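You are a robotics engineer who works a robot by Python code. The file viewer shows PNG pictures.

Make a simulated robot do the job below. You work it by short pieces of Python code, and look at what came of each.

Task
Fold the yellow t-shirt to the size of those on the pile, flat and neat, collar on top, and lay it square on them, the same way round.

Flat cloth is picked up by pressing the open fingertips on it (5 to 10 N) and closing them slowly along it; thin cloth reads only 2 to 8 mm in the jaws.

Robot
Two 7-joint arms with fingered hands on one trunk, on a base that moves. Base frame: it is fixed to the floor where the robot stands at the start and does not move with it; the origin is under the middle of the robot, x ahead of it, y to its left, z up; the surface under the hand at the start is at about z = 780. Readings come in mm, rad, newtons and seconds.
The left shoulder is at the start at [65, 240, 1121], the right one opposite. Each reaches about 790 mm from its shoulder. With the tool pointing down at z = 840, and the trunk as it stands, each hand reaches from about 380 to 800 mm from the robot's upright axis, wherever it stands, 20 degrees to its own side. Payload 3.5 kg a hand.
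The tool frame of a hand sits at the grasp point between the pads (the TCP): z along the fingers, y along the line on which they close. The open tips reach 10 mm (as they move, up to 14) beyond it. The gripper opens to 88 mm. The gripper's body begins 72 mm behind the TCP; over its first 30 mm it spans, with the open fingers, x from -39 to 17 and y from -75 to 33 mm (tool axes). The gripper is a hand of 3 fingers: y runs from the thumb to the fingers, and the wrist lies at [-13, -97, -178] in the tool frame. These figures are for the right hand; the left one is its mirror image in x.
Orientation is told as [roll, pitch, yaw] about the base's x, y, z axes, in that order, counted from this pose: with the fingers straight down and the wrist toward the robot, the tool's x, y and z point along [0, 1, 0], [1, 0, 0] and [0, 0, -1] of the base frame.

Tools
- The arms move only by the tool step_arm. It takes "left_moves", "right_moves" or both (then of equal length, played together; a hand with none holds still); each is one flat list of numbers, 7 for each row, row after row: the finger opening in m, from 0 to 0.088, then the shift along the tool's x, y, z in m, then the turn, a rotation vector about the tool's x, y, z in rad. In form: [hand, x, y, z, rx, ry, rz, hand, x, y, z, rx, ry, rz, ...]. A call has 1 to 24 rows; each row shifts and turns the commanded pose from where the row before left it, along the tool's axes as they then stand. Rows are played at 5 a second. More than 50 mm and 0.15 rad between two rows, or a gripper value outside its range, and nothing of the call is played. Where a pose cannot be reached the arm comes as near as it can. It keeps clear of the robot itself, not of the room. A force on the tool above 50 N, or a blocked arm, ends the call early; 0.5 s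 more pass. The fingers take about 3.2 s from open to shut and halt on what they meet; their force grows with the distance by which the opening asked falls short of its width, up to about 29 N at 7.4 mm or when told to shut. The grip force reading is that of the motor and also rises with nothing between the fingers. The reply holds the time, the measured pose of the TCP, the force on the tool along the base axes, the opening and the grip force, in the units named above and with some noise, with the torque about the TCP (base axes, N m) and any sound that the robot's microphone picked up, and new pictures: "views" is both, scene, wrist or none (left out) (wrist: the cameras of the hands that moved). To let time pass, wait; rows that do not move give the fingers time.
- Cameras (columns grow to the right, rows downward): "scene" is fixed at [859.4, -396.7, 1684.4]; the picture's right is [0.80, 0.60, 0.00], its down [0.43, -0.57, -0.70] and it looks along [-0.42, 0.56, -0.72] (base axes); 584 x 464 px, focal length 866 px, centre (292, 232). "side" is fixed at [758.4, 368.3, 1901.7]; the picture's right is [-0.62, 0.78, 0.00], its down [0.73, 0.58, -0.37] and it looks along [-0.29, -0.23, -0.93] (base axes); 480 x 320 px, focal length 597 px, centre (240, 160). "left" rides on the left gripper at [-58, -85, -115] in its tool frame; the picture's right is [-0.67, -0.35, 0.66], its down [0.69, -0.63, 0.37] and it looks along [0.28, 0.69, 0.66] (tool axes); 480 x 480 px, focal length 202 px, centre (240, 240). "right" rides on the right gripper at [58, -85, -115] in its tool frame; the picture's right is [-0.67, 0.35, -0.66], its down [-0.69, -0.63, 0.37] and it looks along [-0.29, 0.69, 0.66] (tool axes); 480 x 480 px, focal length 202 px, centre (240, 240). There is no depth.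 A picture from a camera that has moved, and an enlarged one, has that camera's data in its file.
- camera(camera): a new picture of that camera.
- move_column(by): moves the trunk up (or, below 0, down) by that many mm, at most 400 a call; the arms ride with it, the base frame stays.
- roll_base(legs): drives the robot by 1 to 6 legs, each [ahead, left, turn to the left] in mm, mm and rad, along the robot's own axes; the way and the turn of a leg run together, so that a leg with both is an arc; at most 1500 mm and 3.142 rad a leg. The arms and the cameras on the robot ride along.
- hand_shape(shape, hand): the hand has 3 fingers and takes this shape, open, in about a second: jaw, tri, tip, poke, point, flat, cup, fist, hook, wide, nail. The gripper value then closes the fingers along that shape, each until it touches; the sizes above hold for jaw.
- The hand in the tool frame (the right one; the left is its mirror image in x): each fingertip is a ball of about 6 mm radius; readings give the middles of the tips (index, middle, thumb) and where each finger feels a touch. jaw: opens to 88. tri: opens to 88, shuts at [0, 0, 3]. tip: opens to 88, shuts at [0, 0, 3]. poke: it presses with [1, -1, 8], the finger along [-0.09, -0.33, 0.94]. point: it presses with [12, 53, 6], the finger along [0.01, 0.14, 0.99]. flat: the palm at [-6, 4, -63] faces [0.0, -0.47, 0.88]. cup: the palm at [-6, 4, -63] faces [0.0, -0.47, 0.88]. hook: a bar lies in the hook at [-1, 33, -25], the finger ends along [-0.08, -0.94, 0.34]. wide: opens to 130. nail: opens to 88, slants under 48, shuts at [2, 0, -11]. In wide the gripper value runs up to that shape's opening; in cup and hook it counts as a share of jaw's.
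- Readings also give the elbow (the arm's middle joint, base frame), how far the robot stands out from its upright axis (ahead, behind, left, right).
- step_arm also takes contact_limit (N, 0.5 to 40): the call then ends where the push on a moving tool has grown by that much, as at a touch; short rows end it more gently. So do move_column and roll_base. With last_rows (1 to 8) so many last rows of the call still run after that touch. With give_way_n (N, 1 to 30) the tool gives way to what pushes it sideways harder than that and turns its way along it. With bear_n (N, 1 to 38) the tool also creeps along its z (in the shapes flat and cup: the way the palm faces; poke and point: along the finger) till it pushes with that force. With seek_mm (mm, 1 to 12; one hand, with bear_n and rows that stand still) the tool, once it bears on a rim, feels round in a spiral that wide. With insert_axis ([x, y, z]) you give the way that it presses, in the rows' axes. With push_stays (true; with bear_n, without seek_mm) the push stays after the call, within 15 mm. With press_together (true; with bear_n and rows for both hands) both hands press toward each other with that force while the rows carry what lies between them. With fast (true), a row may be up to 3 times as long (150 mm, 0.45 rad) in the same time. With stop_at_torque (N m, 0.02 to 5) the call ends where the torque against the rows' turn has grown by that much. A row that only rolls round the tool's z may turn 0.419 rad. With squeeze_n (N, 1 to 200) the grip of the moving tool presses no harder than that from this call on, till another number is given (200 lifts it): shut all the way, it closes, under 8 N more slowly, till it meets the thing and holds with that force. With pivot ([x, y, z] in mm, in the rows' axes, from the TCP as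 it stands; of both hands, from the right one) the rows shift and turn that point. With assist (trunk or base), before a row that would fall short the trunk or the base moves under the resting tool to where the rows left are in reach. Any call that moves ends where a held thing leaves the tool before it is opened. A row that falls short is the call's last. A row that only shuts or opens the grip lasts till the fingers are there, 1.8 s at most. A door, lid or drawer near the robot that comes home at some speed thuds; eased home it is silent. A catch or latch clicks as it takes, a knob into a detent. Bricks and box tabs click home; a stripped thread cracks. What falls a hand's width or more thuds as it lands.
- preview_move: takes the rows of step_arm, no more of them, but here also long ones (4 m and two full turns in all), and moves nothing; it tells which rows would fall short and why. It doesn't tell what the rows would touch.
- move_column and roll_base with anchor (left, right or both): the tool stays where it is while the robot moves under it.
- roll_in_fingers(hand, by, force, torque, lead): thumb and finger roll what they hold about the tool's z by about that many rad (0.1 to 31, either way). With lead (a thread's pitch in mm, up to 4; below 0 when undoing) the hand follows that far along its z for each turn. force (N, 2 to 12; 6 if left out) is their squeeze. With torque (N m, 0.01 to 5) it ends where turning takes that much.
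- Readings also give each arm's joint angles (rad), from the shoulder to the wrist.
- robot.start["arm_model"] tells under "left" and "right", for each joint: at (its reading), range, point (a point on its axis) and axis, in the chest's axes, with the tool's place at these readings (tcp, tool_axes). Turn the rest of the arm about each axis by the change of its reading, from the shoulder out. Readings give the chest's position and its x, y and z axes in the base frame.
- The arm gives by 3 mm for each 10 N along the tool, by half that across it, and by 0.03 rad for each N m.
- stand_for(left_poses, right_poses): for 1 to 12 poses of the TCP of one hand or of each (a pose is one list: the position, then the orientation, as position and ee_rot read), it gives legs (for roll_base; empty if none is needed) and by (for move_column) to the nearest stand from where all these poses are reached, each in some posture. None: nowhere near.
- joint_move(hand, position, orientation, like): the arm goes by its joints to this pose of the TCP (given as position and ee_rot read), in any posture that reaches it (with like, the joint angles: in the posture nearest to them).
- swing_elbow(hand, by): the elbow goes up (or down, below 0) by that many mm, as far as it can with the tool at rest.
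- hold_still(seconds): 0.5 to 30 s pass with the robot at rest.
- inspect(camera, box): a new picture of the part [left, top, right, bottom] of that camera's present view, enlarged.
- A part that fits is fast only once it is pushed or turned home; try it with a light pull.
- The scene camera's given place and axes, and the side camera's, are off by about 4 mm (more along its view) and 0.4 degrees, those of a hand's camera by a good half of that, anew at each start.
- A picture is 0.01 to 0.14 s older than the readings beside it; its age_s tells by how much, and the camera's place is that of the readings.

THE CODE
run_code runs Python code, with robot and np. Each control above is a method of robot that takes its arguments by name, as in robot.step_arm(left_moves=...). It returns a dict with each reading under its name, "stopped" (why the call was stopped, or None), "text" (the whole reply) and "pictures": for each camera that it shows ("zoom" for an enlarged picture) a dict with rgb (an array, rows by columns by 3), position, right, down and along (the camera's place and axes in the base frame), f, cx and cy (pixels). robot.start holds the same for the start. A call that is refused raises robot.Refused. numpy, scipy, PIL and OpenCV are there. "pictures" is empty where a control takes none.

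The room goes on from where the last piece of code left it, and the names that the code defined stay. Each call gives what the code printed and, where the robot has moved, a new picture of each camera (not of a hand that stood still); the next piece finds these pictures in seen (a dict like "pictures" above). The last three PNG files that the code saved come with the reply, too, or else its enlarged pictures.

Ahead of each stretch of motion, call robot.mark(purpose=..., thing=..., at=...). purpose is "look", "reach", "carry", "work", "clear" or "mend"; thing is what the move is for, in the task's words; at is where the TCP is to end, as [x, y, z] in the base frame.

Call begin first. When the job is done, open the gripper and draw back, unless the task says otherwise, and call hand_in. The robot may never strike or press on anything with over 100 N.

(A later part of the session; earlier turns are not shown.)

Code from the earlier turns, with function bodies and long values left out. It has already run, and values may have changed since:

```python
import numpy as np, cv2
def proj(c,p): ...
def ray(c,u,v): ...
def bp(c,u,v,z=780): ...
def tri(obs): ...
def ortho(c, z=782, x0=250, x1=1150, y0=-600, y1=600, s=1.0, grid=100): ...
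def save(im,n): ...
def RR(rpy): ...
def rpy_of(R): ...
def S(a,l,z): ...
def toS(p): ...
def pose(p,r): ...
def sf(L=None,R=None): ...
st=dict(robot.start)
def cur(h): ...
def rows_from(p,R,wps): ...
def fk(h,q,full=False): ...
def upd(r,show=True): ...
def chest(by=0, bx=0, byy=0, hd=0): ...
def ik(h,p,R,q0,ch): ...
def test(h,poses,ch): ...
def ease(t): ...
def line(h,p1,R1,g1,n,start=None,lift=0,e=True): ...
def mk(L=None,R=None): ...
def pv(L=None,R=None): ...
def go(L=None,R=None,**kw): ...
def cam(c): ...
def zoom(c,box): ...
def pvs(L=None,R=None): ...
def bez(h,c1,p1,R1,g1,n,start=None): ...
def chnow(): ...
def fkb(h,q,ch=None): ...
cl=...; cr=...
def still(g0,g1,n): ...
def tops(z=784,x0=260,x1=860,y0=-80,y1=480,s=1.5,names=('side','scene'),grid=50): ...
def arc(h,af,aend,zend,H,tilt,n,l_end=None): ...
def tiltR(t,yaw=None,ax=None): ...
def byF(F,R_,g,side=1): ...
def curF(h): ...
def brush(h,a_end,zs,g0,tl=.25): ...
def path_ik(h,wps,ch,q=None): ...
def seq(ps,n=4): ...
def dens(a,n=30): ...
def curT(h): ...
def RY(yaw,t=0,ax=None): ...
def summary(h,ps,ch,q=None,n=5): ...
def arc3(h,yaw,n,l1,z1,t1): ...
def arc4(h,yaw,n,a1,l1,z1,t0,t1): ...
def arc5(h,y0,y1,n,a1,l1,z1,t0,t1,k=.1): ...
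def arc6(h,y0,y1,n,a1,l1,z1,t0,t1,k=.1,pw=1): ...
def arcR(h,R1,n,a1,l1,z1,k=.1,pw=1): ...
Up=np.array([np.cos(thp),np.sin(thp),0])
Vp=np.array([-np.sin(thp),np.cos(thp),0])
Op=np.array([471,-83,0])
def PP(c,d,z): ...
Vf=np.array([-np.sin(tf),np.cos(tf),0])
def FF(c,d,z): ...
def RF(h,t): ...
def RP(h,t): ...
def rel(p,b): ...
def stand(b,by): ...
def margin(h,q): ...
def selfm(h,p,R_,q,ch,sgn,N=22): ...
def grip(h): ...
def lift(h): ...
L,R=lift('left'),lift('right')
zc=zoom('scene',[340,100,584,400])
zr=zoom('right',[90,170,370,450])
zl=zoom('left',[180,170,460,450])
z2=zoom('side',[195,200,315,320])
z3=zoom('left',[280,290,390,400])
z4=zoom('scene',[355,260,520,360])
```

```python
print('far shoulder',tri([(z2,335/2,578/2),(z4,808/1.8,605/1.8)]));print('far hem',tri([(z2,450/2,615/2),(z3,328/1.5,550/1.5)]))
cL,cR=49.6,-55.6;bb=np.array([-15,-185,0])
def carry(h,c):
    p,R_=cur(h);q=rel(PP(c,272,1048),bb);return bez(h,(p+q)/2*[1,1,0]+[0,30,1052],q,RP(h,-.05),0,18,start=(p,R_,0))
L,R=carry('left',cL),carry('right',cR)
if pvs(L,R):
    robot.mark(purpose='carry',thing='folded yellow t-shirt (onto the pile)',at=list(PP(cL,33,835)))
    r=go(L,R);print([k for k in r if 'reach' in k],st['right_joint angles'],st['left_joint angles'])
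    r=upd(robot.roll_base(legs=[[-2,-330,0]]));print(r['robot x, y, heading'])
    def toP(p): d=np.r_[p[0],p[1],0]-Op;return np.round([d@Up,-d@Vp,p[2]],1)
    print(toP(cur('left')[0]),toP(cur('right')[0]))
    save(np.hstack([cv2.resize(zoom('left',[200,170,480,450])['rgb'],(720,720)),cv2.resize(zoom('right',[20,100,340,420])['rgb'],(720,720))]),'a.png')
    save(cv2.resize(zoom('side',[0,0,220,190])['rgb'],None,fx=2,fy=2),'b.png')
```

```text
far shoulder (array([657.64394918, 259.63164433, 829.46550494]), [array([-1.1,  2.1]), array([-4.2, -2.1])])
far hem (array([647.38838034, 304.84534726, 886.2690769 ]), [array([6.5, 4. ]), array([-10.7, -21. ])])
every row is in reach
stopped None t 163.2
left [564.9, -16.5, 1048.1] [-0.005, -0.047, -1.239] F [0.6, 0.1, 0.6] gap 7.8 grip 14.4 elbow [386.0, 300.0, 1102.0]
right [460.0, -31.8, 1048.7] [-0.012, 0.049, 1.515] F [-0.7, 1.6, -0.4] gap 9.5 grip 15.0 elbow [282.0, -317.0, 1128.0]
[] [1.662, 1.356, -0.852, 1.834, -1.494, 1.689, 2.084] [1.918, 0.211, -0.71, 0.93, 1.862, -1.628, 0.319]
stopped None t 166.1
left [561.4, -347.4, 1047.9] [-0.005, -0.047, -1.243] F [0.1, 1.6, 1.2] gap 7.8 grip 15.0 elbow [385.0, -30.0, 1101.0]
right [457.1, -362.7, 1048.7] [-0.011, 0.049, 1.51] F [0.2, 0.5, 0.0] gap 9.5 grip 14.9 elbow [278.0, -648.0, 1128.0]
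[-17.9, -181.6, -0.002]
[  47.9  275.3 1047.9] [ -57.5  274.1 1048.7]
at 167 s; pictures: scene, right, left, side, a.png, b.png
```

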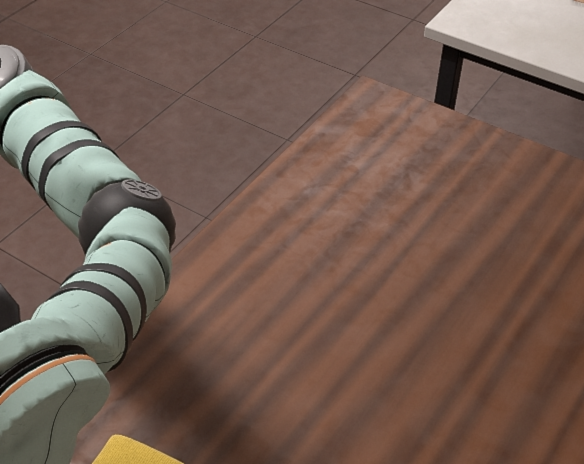

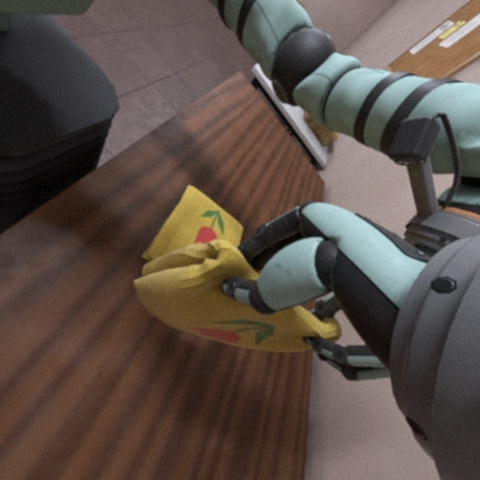

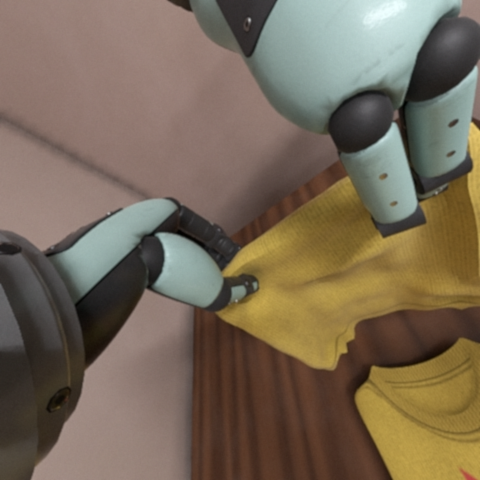

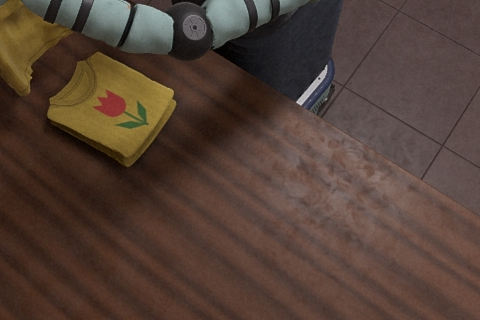

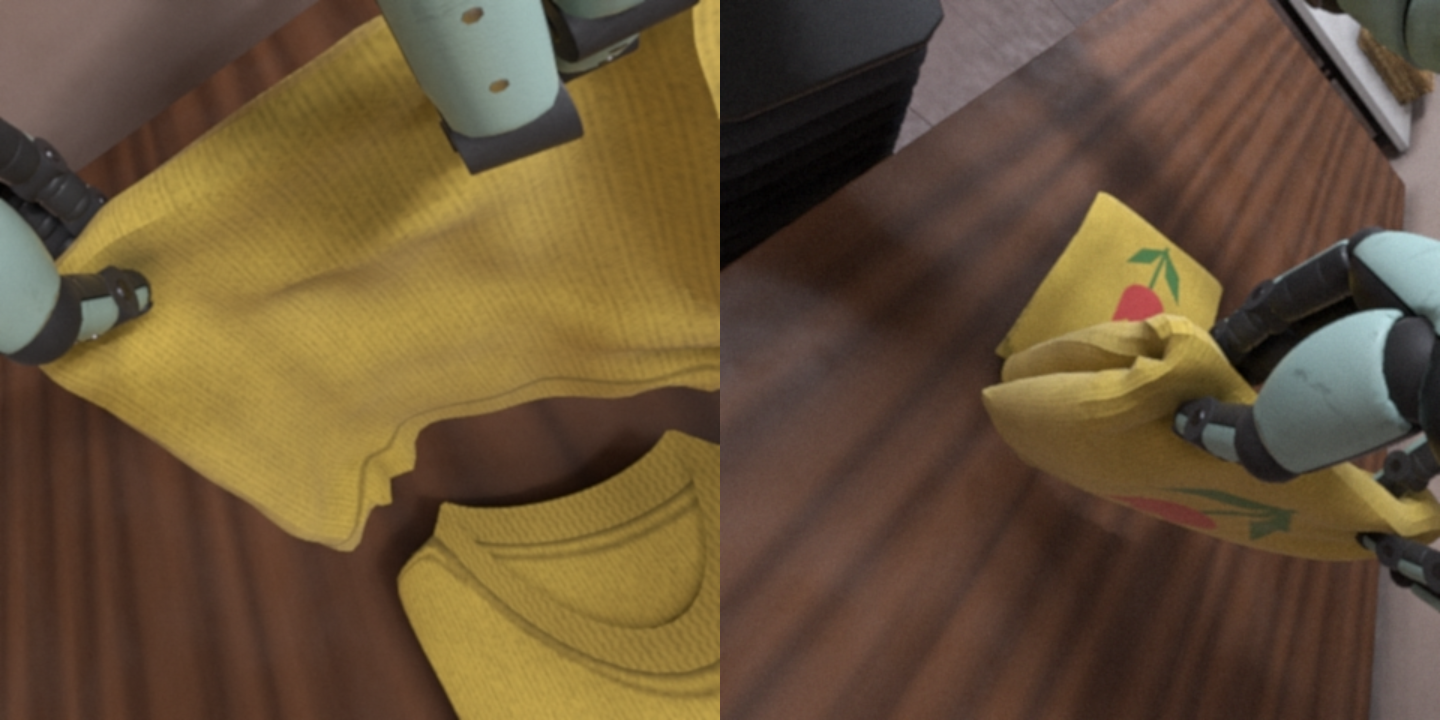

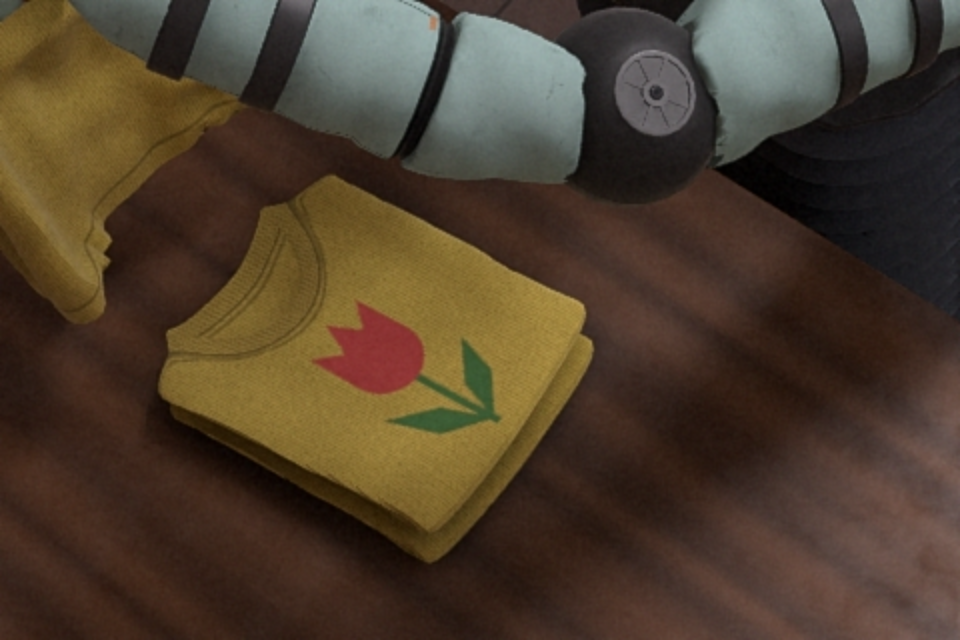

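```python
zl=zoom('left',[200,170,480,450]);zr=zoom('right',[20,100,340,420]);zs=zoom('side',[0,0,220,190])
def T2(n,o): p,e=tri(o);print(n,toP(p),e)
T2('far hem',[(zl,348/1.5,550/1.5),(zs,92/2,321/2)])
T2('flap corner',[(zl,390/1.5,503/1.5),(zs,109/2,261/2)])
T2('hem kink',[(zl,420/1.5,430/1.5),(zs,103/2,222/2)])
T2('pile far tip',[(zl,441/1.5,504/1.5),(zs,167/2,331/2)])
T2('pile near tip',[(zl,668/1.5,430/1.5),(zs,262/2,208/2)])
T2('pile far shoulder',[(zl,398/1.5,580/1.5),(zs,160/2,390/2)])
T2('pile stem',[(zr,447/1.5,248/1.5),(zs,500/2,419/2)])
T2('pile near fold corner',[(zr,381/1.5,192/1.5),(zs,585/2,306/2)])
T2('pile near shoulder',[(zr,277/1.5,352/1.5),(zs,333/2,175/2)])
T2('pile far fold corner',[(zr,502/1.5,288/1.5),(zs,432/2,531/2)])
```

```text
far hem [ 82.9 212.  889.1] [array([-10.7,  -6.9]), array([ 6.3, -0.3])]
flap corner [ 52.1 219.9 903.5] [array([-8.9, -4.9]), array([ 4.6, -0.3])]
hem kink [ 30.2 241.1 896.9] [array([-11.7,  -5.2]), array([ 6. , -0.5])]
pile far tip [ 50.6 217.1 818.3] [array([-1. , -0.5]), array([ 0.6, -0.1])]
pile near tip [-47.8 216.8 819.2] [array([-1.1, -0.2]), array([ 0.4, -0.2])]
pile far shoulder [ 86.  194.2 823.3] [array([-1.2, -0.8]), array([ 0.8, -0.1])]
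pile stem [8.000e-01 9.100e+00 8.207e+02] [array([0.4, 0.6]), array([ 0.9, -0.5])]
pile near fold corner [-87.3   4.9 822.5] [array([0.3, 0.4]), array([ 0.5, -0.4])]
pile near shoulder [-91.5 196.1 812.3] [array([-0. , -0.1]), array([-0., -0.])]
pile far fold corner [ 81.3   5.  820.2] [array([0.1, 0. ]), array([ 0.2, -0.1])]
at 170 s; pictures: 372_zoom.png, 373_zoom.png, 374_zoom.png
```

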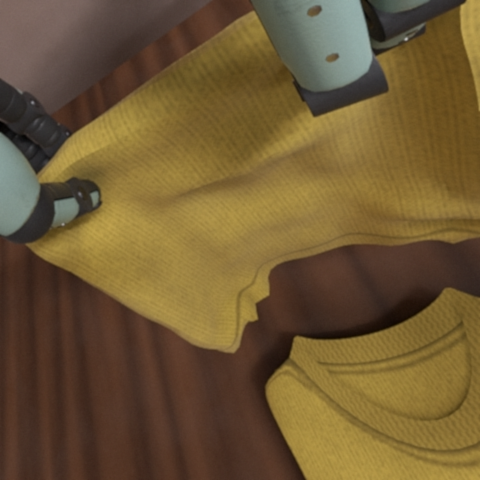

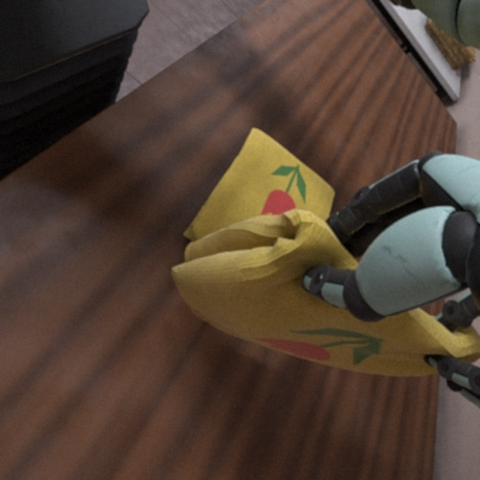

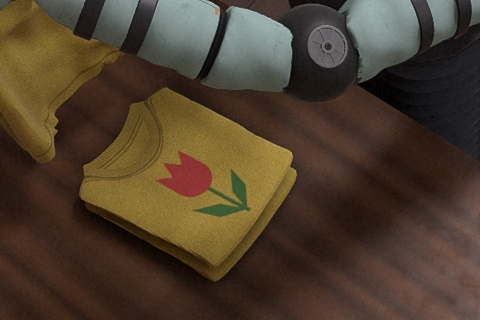

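```python
T2('far hem',[(zl,233,351),(zs,47,162)])
T2('flap corner',[(zl,257,320),(zs,57,132)])
T2('hem kink',[(zl,272,268),(zs,53,111)])
T2('near hem',[(zr,185,250),(zs,120,53)])
print([toP(bp(zr,172,269,z)) for z in(840,850,860)])
zl=zoom('left',[200,170,480,450]);zs=zoom('side',[0,0,110,95]);save(np.hstack([zl['rgb'][160:],zs['rgb']]),'a.png')
```

```text
far hem [ 81.5 219.1 876.3] [array([-7.7, -4.8]), array([ 4.7, -0.2])]
flap corner [ 50.6 226.4 891.5] [array([-2.9, -1.6]), array([ 1.6, -0.1])]
hem kink [ 27.9 251.5 884.1] [array([-3.6, -1.7]), array([ 2.1, -0.1])]
near hem [-85.4 236.6 871.9] [array([3.9, 6. ]), array([ 5. , -2.6])]
[array([-88. , 244.5, 840. ]), array([-89.4, 247.4, 850. ]), array([-90.8, 250.3, 860. ])]
at 170 s; pictures: a.png
```

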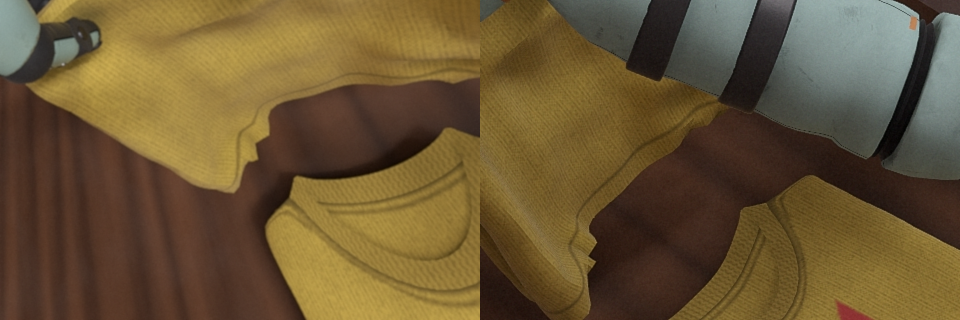

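```python
cL,cR=49.2,-56.2
def lay(prof):
    return [(PP(cL,d,z),RP('left',t),0) for d,z,t in prof],[(PP(cR,d,z),RP('right',t),0) for d,z,t in prof]
L,R=lay([(274,1042,-.05),(271,1032,-.05),(267,1020,-.05),(262,1009,-.05),(254,999,-.05),(244,992,-.06),(232,988,-.07),(218,986,-.08),(204,984,-.1),(190,981,-.12),(176,977,-.15),(164,972,-.18),(156,967,-.2)])
if pvs(L,R):
    r=go(L,R);print([k for k in r if 'reach' in k],st['right_joint angles'],st['left_joint angles'])
    zl=zoom('left',[200,170,480,480]);zr=zoom('right',[40,130,360,450]);zs=zoom('side',[0,0,220,190])
    save(np.hstack([cv2.resize(zl['rgb'],(720,720)),cv2.resize(zr['rgb'],(720,720))]),'a.png');save(cv2.resize(zs['rgb'],None,fx=2,fy=2),'b.png')
```

```text
every row is in reach
stopped None t 173.3
left [544.0, -229.4, 966.7] [-0.033, -0.197, -1.236] F [0.4, -0.1, 0.5] gap 7.1 grip 15.1 elbow [380.0, 116.0, 991.0]
right [439.3, -245.4, 966.6] [-0.044, 0.195, 1.515] F [0.7, 1.0, -0.5] gap 9.2 grip 15.3 elbow [348.0, -573.0, 1106.0]
[] [1.723, 1.018, -1.031, 1.97, -1.801, 1.552, 2.508] [1.44, 0.565, -0.632, 1.595, 1.792, -1.489, 0.342]
at 173 s; pictures: scene, right, left, side, a.png, b.png
```

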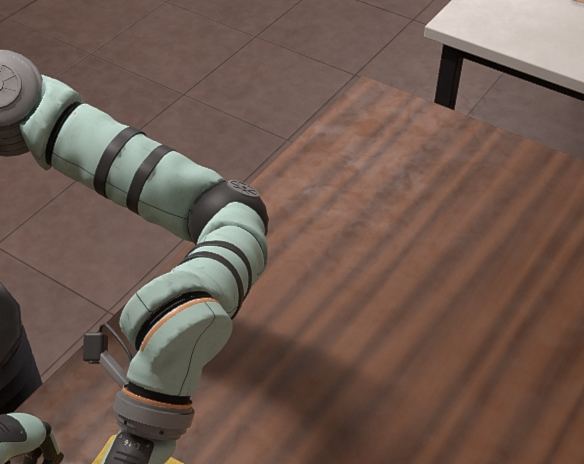

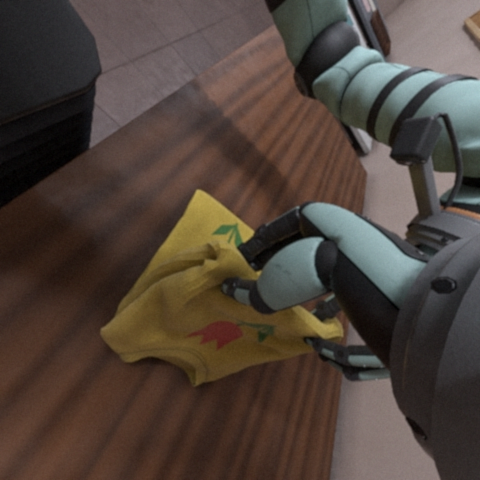

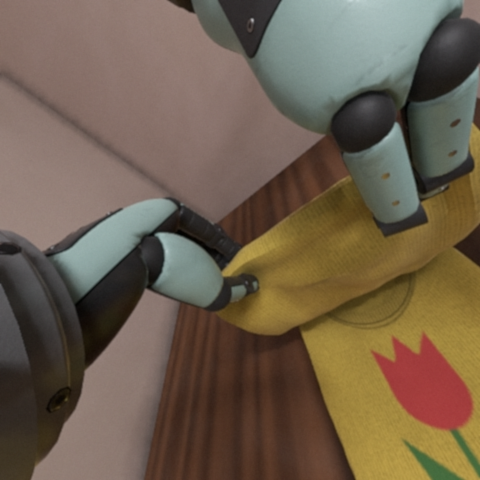

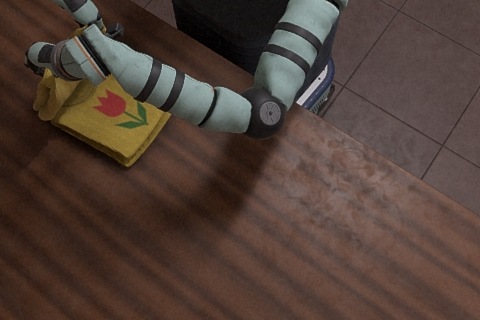

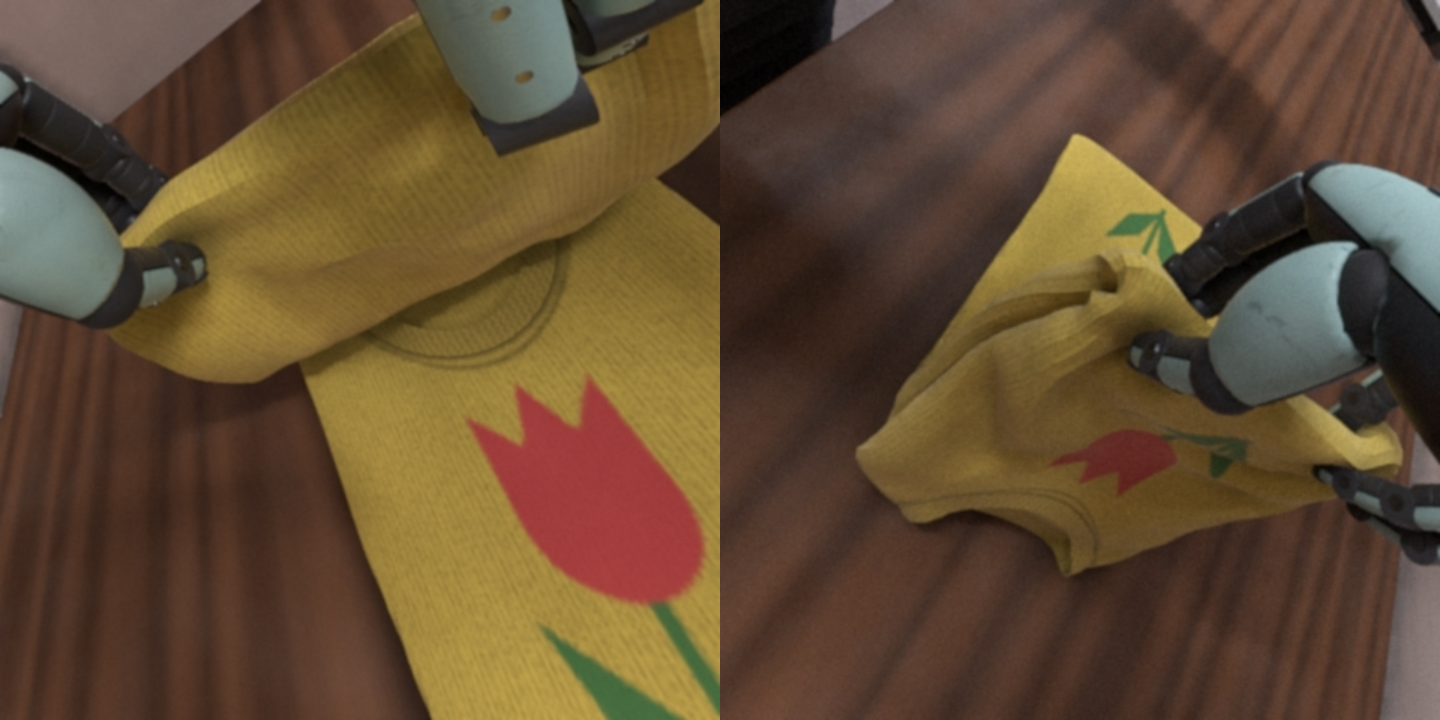

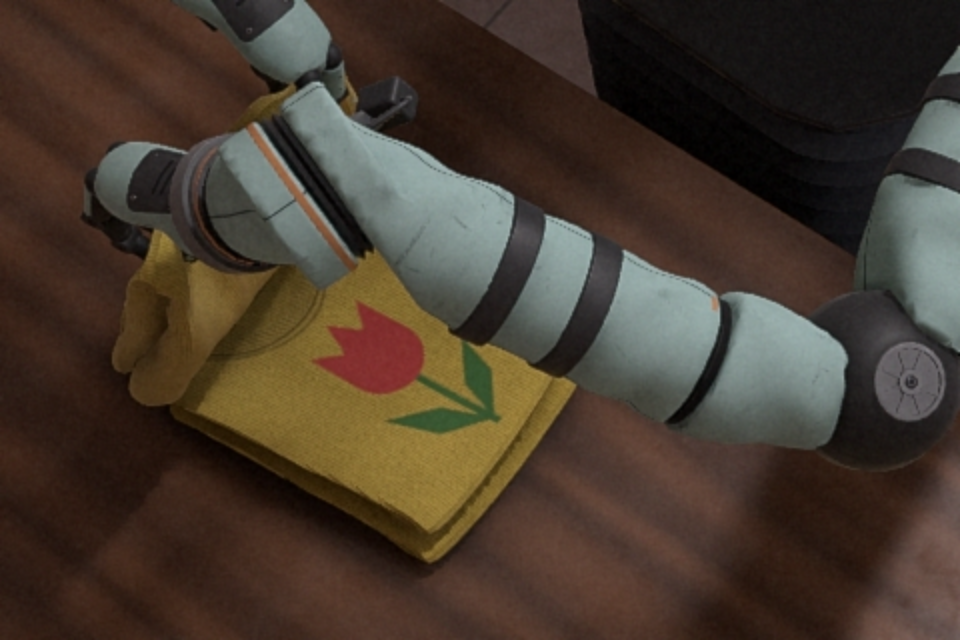

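```python
L,R=lay([(149,962,-.21),(138,955,-.24),(125,946,-.28),(111,933,-.32),(96,918,-.37),(81,903,-.42),(66,888,-.47),(53,874,-.52),(42,862,-.56),(33,852,-.59),(28,846,-.6)])
if pvs(L,R):
    r=go(L,R);print([k for k in r if 'reach' in k],st['right_joint angles'],st['left_joint angles'])
    def orthoP(c,z,c0=-140,c1=140,d0=-60,d1=280,s=2.4):
        H=int((c1-c0)*s);W=int((d1-d0)*s);CC,DD=np.meshgrid(c1-(np.arange(H)+.5)/s,d0+(np.arange(W)+.5)/s,indexing='ij')
        pts=Op+CC[...,None]*Up-DD[...,None]*Vp+[0,0,z];uv=proj(c,pts).astype(np.float32);uv[((pts-c['position'])@c['along'])<=0]=-100
        im=cv2.remap(np.ascontiguousarray(c['rgb']),uv[...,0]-.5,uv[...,1]-.5,cv2.INTER_CUBIC)
        pl=np.array([(-90,5),(-90,100),(-91.5,196),(-62,202),(-48,218),(0,207),(50.6,218),(62,202),(87,195),(83,5),(0,-3)])
        cv2.polylines(im,[np.int32(np.c_[(pl[:,1]-d0)*s,(c1-pl[:,0])*s])],True,(0,255,255),1)
        for d in range(-50,281,50): cv2.putText(im,str(d),(int((d-d0)*s),12),0,.4,(255,255,255),1);cv2.line(im,(int((d-d0)*s),0),(int((d-d0)*s),20),(255,255,255),1)
        for c_ in range(-100,101,50): cv2.putText(im,str(c_),(2,int((c1-c_)*s)),0,.4,(255,255,255),1);cv2.line(im,(0,int((c1-c_)*s)),(20,int((c1-c_)*s)),(255,255,255),1)
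        return im
    zl=zoom('left',[170,120,480,430]);zr=zoom('right',[40,150,370,480]);zs=zoom('side',[10,20,200,180])
    save(np.hstack([cv2.resize(zl['rgb'],(720,720)),cv2.resize(zr['rgb'],(720,720))]),'a.png');save(cv2.resize(zs['rgb'],None,fx=2,fy=2),'b.png')
    save(np.hstack([orthoP(zs,828),orthoP(cam('right'),828)]),'c.png')
```

```text
every row is in reach
stopped None t 176.6
left [523.5, -103.2, 845.9] [-0.122, -0.588, -1.199] F [0.3, 0.3, 1.9] gap 7.1 grip 15.4 elbow [249.0, 204.0, 846.0]
right [420.9, -119.8, 846.5] [-0.14, 0.581, 1.482] F [0.5, 2.1, 0.4] gap 9.2 grip 15.1 elbow [393.0, -388.0, 1088.0]
[] [1.887, 0.394, -1.417, 1.641, -2.131, 1.655, 2.731] [0.728, 0.648, -0.262, 1.763, 1.944, -1.201, -0.358]
at 177 s; pictures: scene, right, left, side, a.png, b.png, c.png
```

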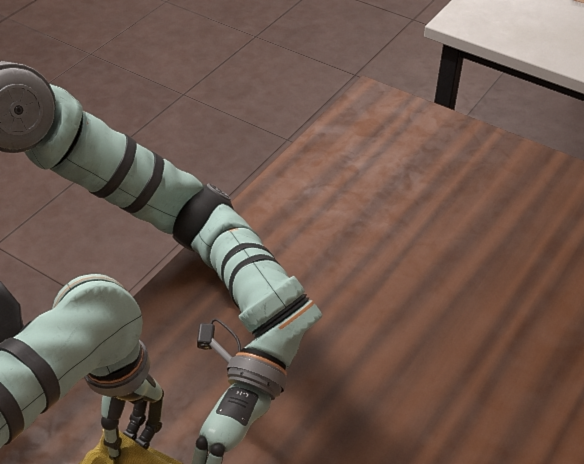

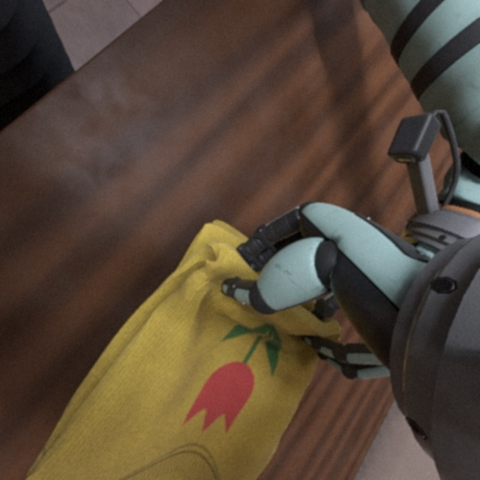

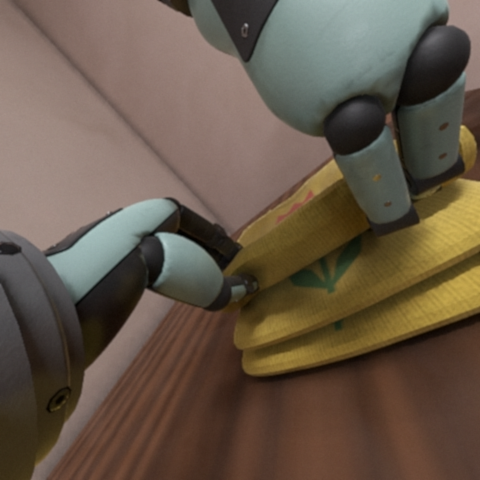

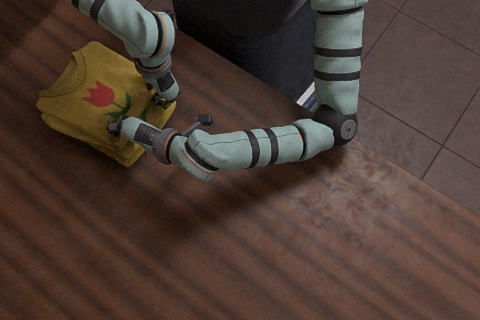

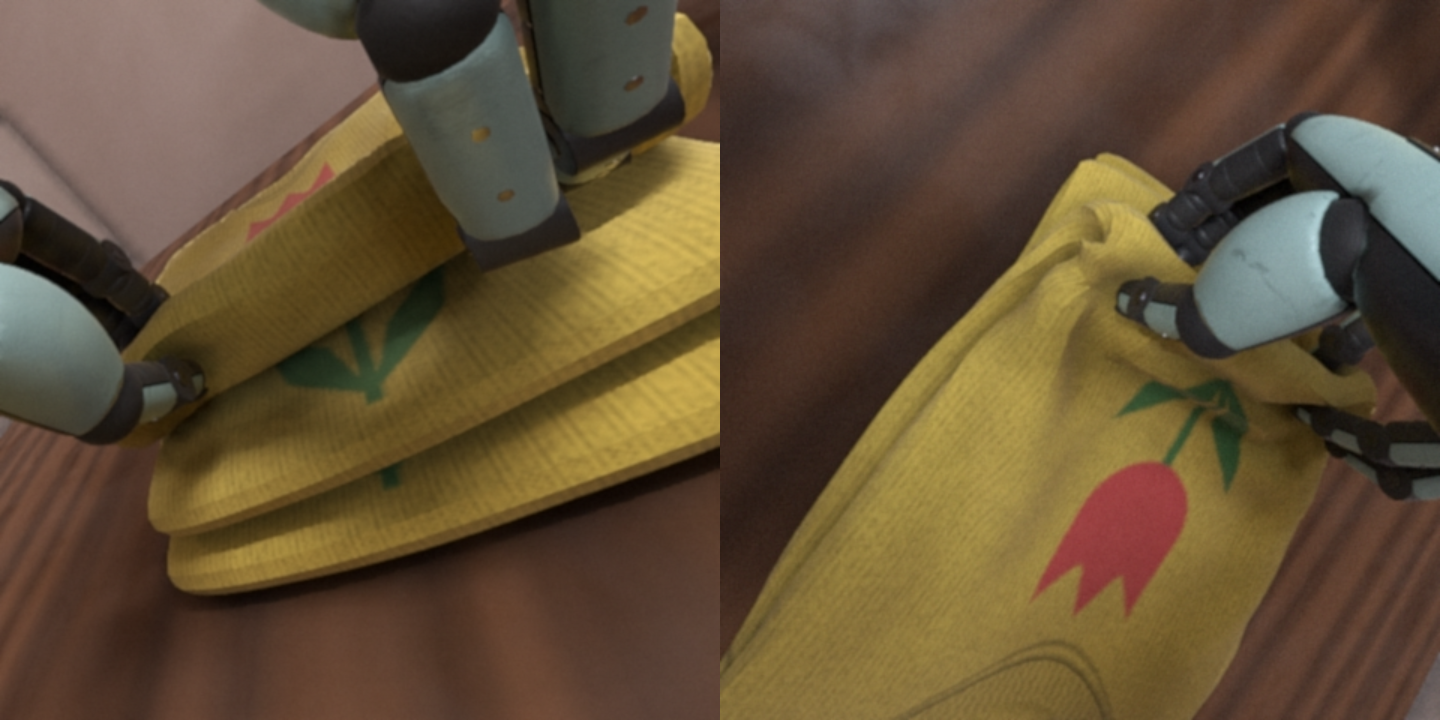

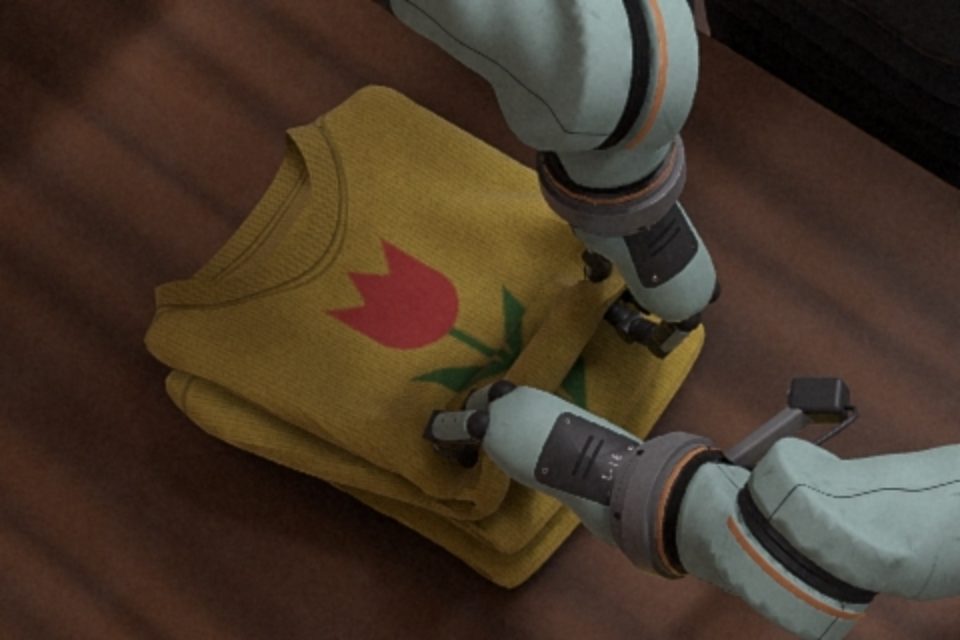

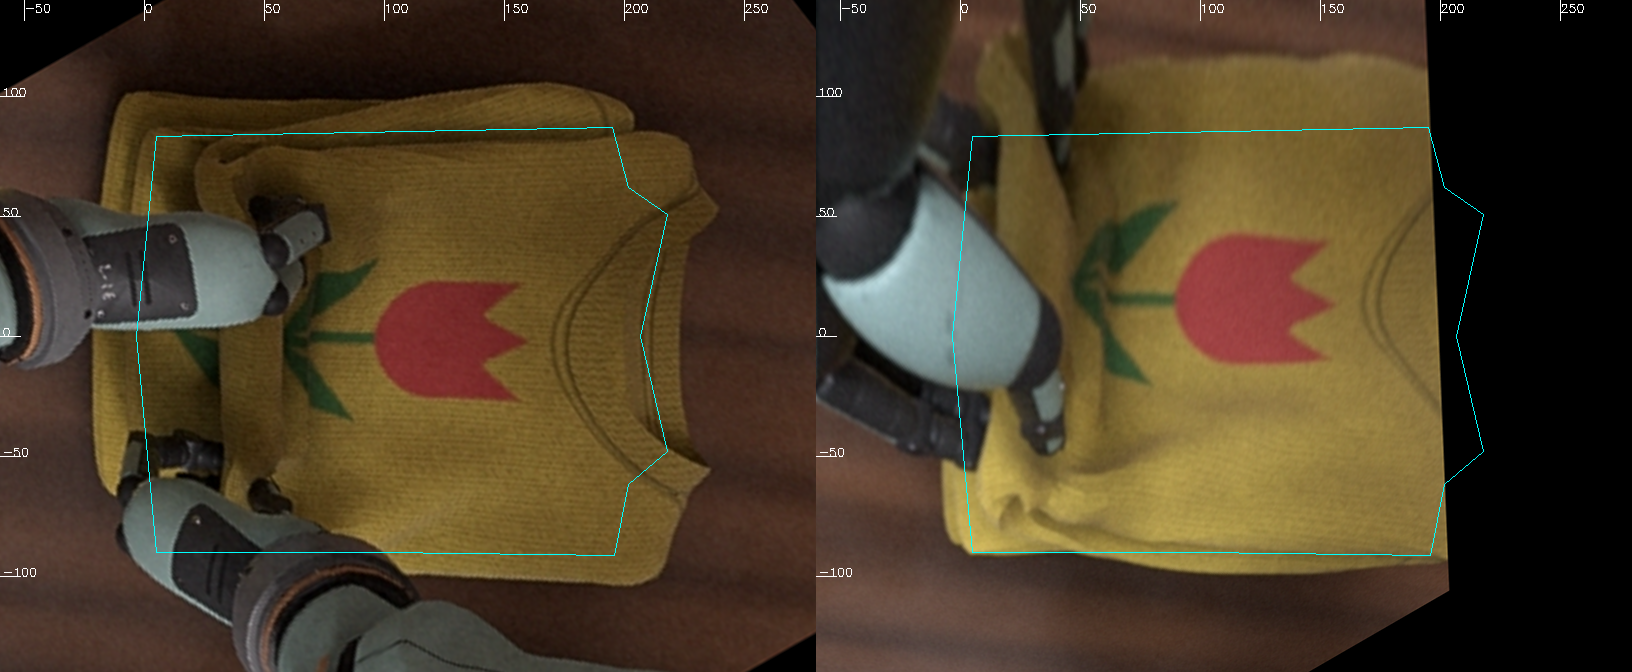

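```python
upd(robot.swing_elbow(hand='left',by=70))
L,R=lay([(25,844,-.61),(22,841,-.62),(20,838,-.63),(19,836,-.64)])
if pvs(L,R):
    r=go(L,R);print([k for k in r if 'reach' in k],st['right_joint angles'],st['left_joint angles'])
    zl=zoom('left',[170,120,480,430]);zr=zoom('right',[40,150,370,480]);zs=zoom('side',[10,20,200,180])
    save(np.hstack([cv2.resize(zl['rgb'],(720,720)),cv2.resize(zr['rgb'],(720,720))]),'a.png');save(cv2.resize(zs['rgb'],None,fx=2,fy=2),'b.png')
    save(np.hstack([orthoP(zs,836),orthoP(cam('right'),836)]),'c.png')
```

```text
stopped None t 177.5
left [523.8, -102.8, 845.6] [-0.122, -0.588, -1.197] F [-0.2, -1.0, 2.9] gap 7.1 grip 15.0 elbow [266.0, 257.0, 917.0]
right [421.0, -119.7, 846.6] [-0.14, 0.581, 1.48] F [0.4, 2.0, 0.4] gap 9.2 grip 14.9 elbow [393.0, -388.0, 1089.0]
every row is in reach
stopped None t 178.9
left [522.4, -94.5, 836.7] [-0.124, -0.632, -1.206] F [1.5, -0.8, 4.7] gap 7.1 grip 14.8 elbow [255.0, 255.0, 901.0]
right [418.0, -111.4, 836.1] [-0.154, 0.625, 1.463] F [-0.7, 2.0, 1.7] gap 9.2 grip 14.8 elbow [391.0, -369.1, 1086.0]
[] [1.897, 0.332, -1.45, 1.585, -2.142, 1.674, 2.737] [0.806, 0.909, -0.559, 1.742, 2.215, -0.84, -0.677]
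at 181 s; pictures: scene, right, left, side, a.png, b.png, c.png
```

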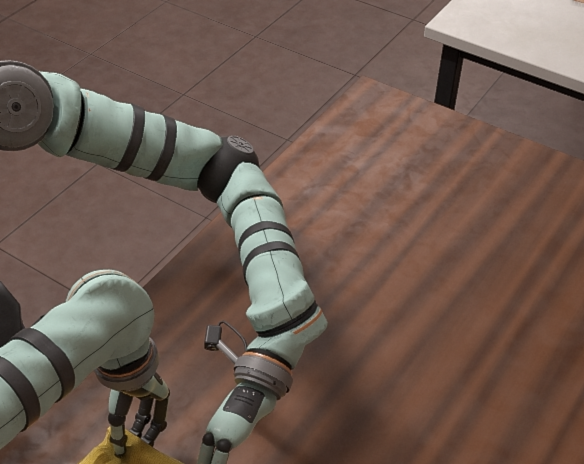

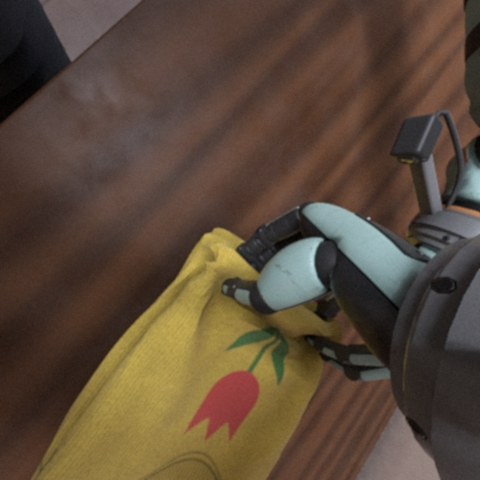

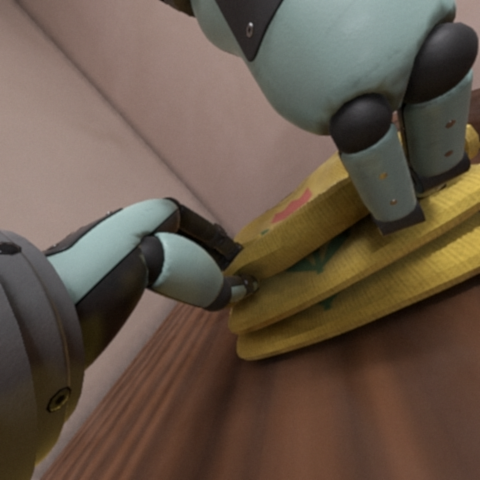

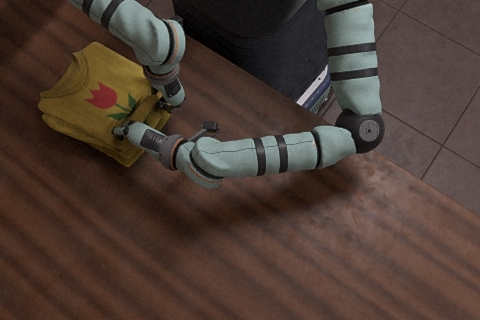

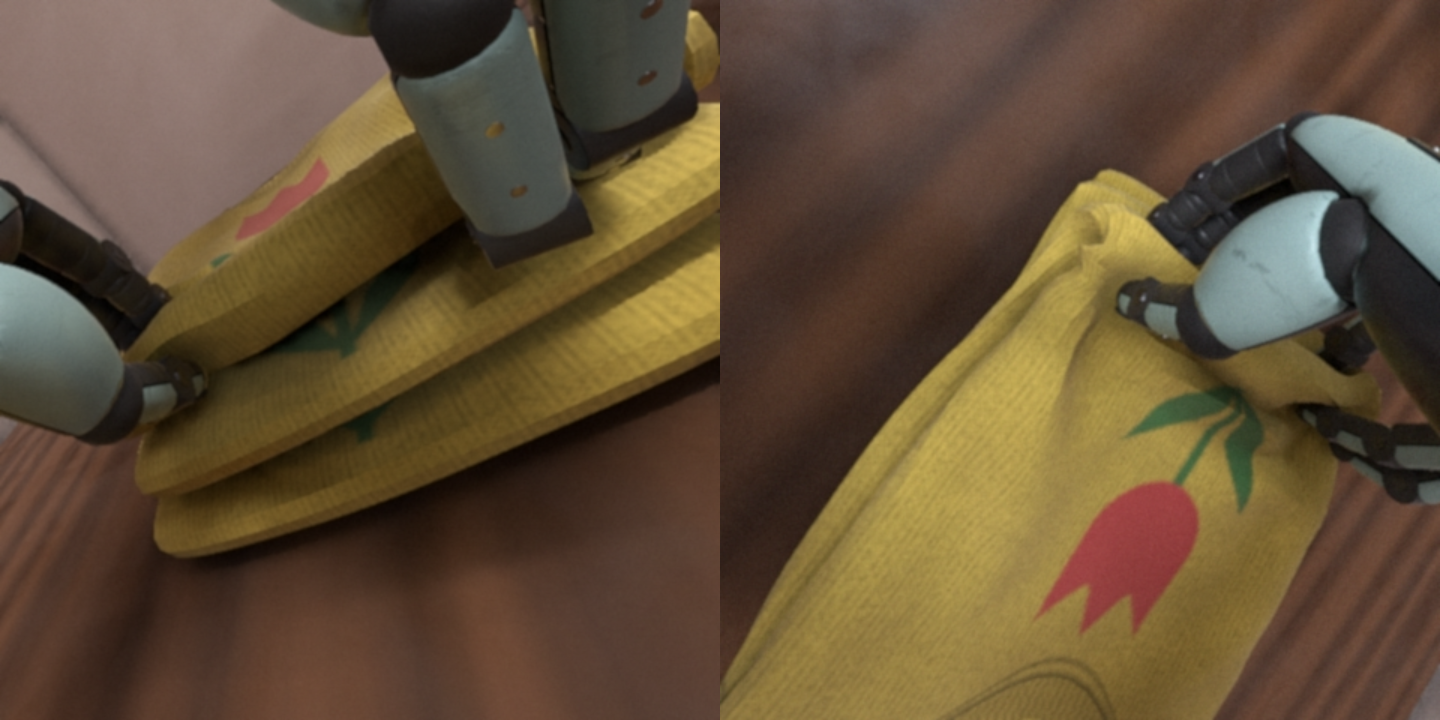

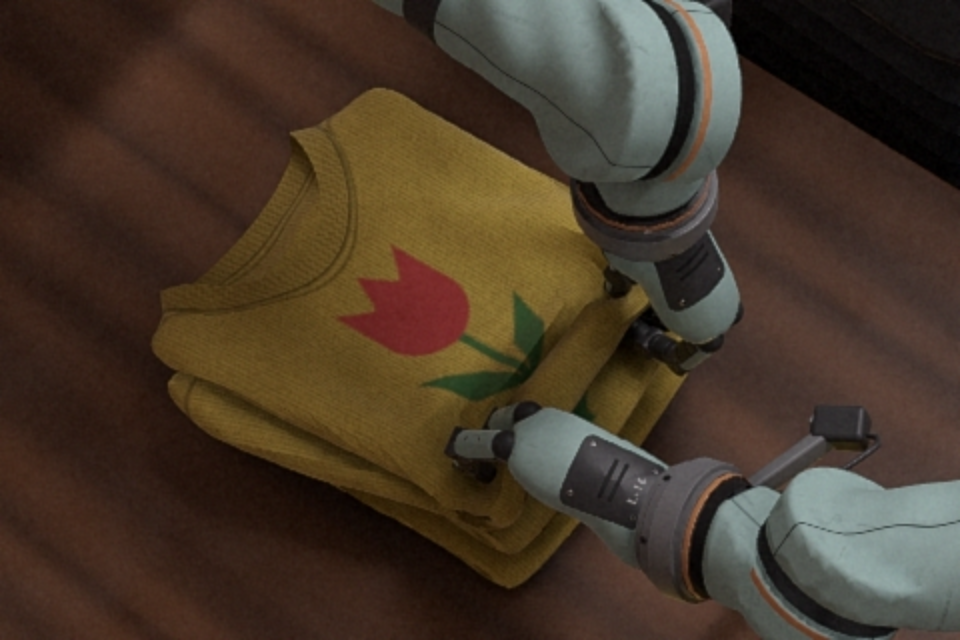

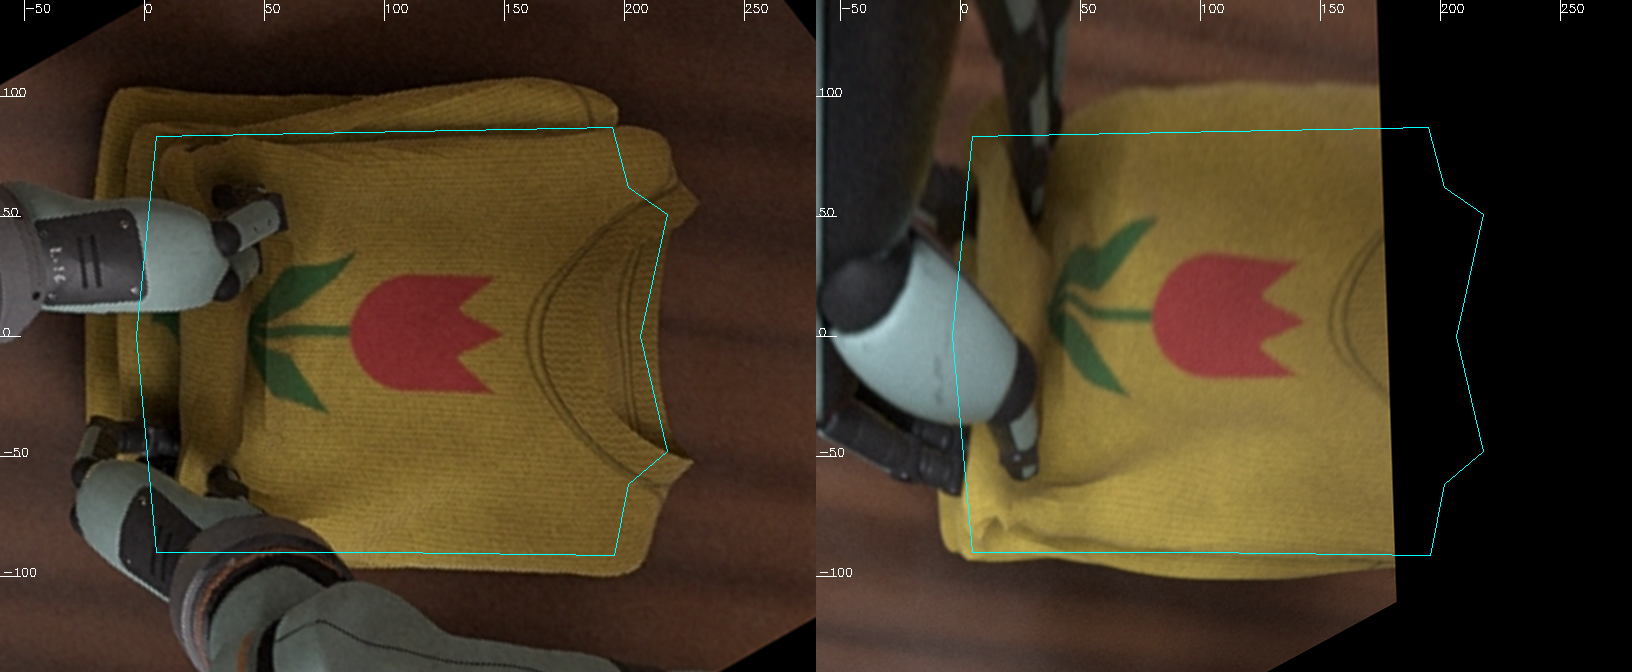

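```python
print(st.keys() if hasattr(st,'keys') else st)
for h in ['left','right']:
    print(h, toP(cur(h)[0]), toP(curF(h)), toP(curT(h)))
```

```text
dict_keys(['stopped', 'text', 'clock', 'left_position', 'left_ee_rot', 'left_contact_force', 'left_moment', 'left_finger_gap', 'left_grip_force', 'left_shape', 'left_fingertips', 'left_joint angles', 'left_elbow', 'right_position', 'right_ee_rot', 'right_contact_force', 'right_moment', 'right_finger_gap', 'right_grip_force', 'right_shape', 'right_fingertips', 'right_joint angles', 'right_elbow', 'trunk travel left (down, up)', 'robot x, y, heading', 'stands out', 'chest position', 'chest axes', 'pictures', 'arm_model', "left joints allow a turn about the tool's z of", "right joints allow a turn about the tool's z of", 'left_mean force', 'right_mean force', 'stopped in row 21 (left hand)', 'right hand out of reach, approached as far as the arm can', 'cut short', 'right_touch'])
left [ 49.   19.4 836.7] [ 52.3  28.7 839.7] [ 48.2  14.1 831.8]
right [-56.8  19.8 836.1] [-52.6  14.7 828.4] [-57.5  27.1 839.8]
at 181 s; pictures: none, as the robot has not moved
```

```python
z1=zoom('side',[10,20,200,180]); 
cs=cam('scene')
print(proj(cs,np.array([PP(0,100,830)])))
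u,v=proj(cs,np.array([PP(0,100,830)]))[0]
z2=zoom('scene',[int(u-120),int(v-110),int(u+120),int(v+90)])
save(z1['rgb'],'a.png');save(z2['rgb'],'b.png')
cl=cam('left');cr=cam('right')
save(np.hstack([cl['rgb'],cr['rgb']]),'c.png')
```

```text
[[126.71152093 535.00856477]]
Traceback (most recent call last):
  File "code83", line 6, in <module>
    z2=zoom('scene',[int(u-120),int(v-110),int(u+120),int(v+90)])
  File "code10", line 19, in zoom
    def zoom(c,box): return robot.inspect(camera=c,box=box)['pictures']['zoom']
                            ~~~~~~~~~~~~~^^^^^^^^^^^^^^^^^^
Refused: 625 is not a number from 0 to 464
at 184 s; pictures: 398_zoom.png
```

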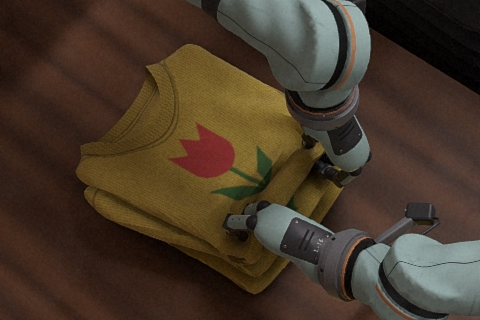

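```python
z1=zoom('side',[50,50,170,175]); 
save(z1['rgb'],'a.png')
cl=cam('left');cr=cam('right')
save(cv2.resize(cl['rgb'],None,fx=2,fy=2,interpolation=cv2.INTER_CUBIC),'b.png')
save(cv2.resize(cr['rgb'],None,fx=2,fy=2,interpolation=cv2.INTER_CUBIC),'c.png')
```

```text
at 185 s; pictures: a.png, b.png, c.png
```

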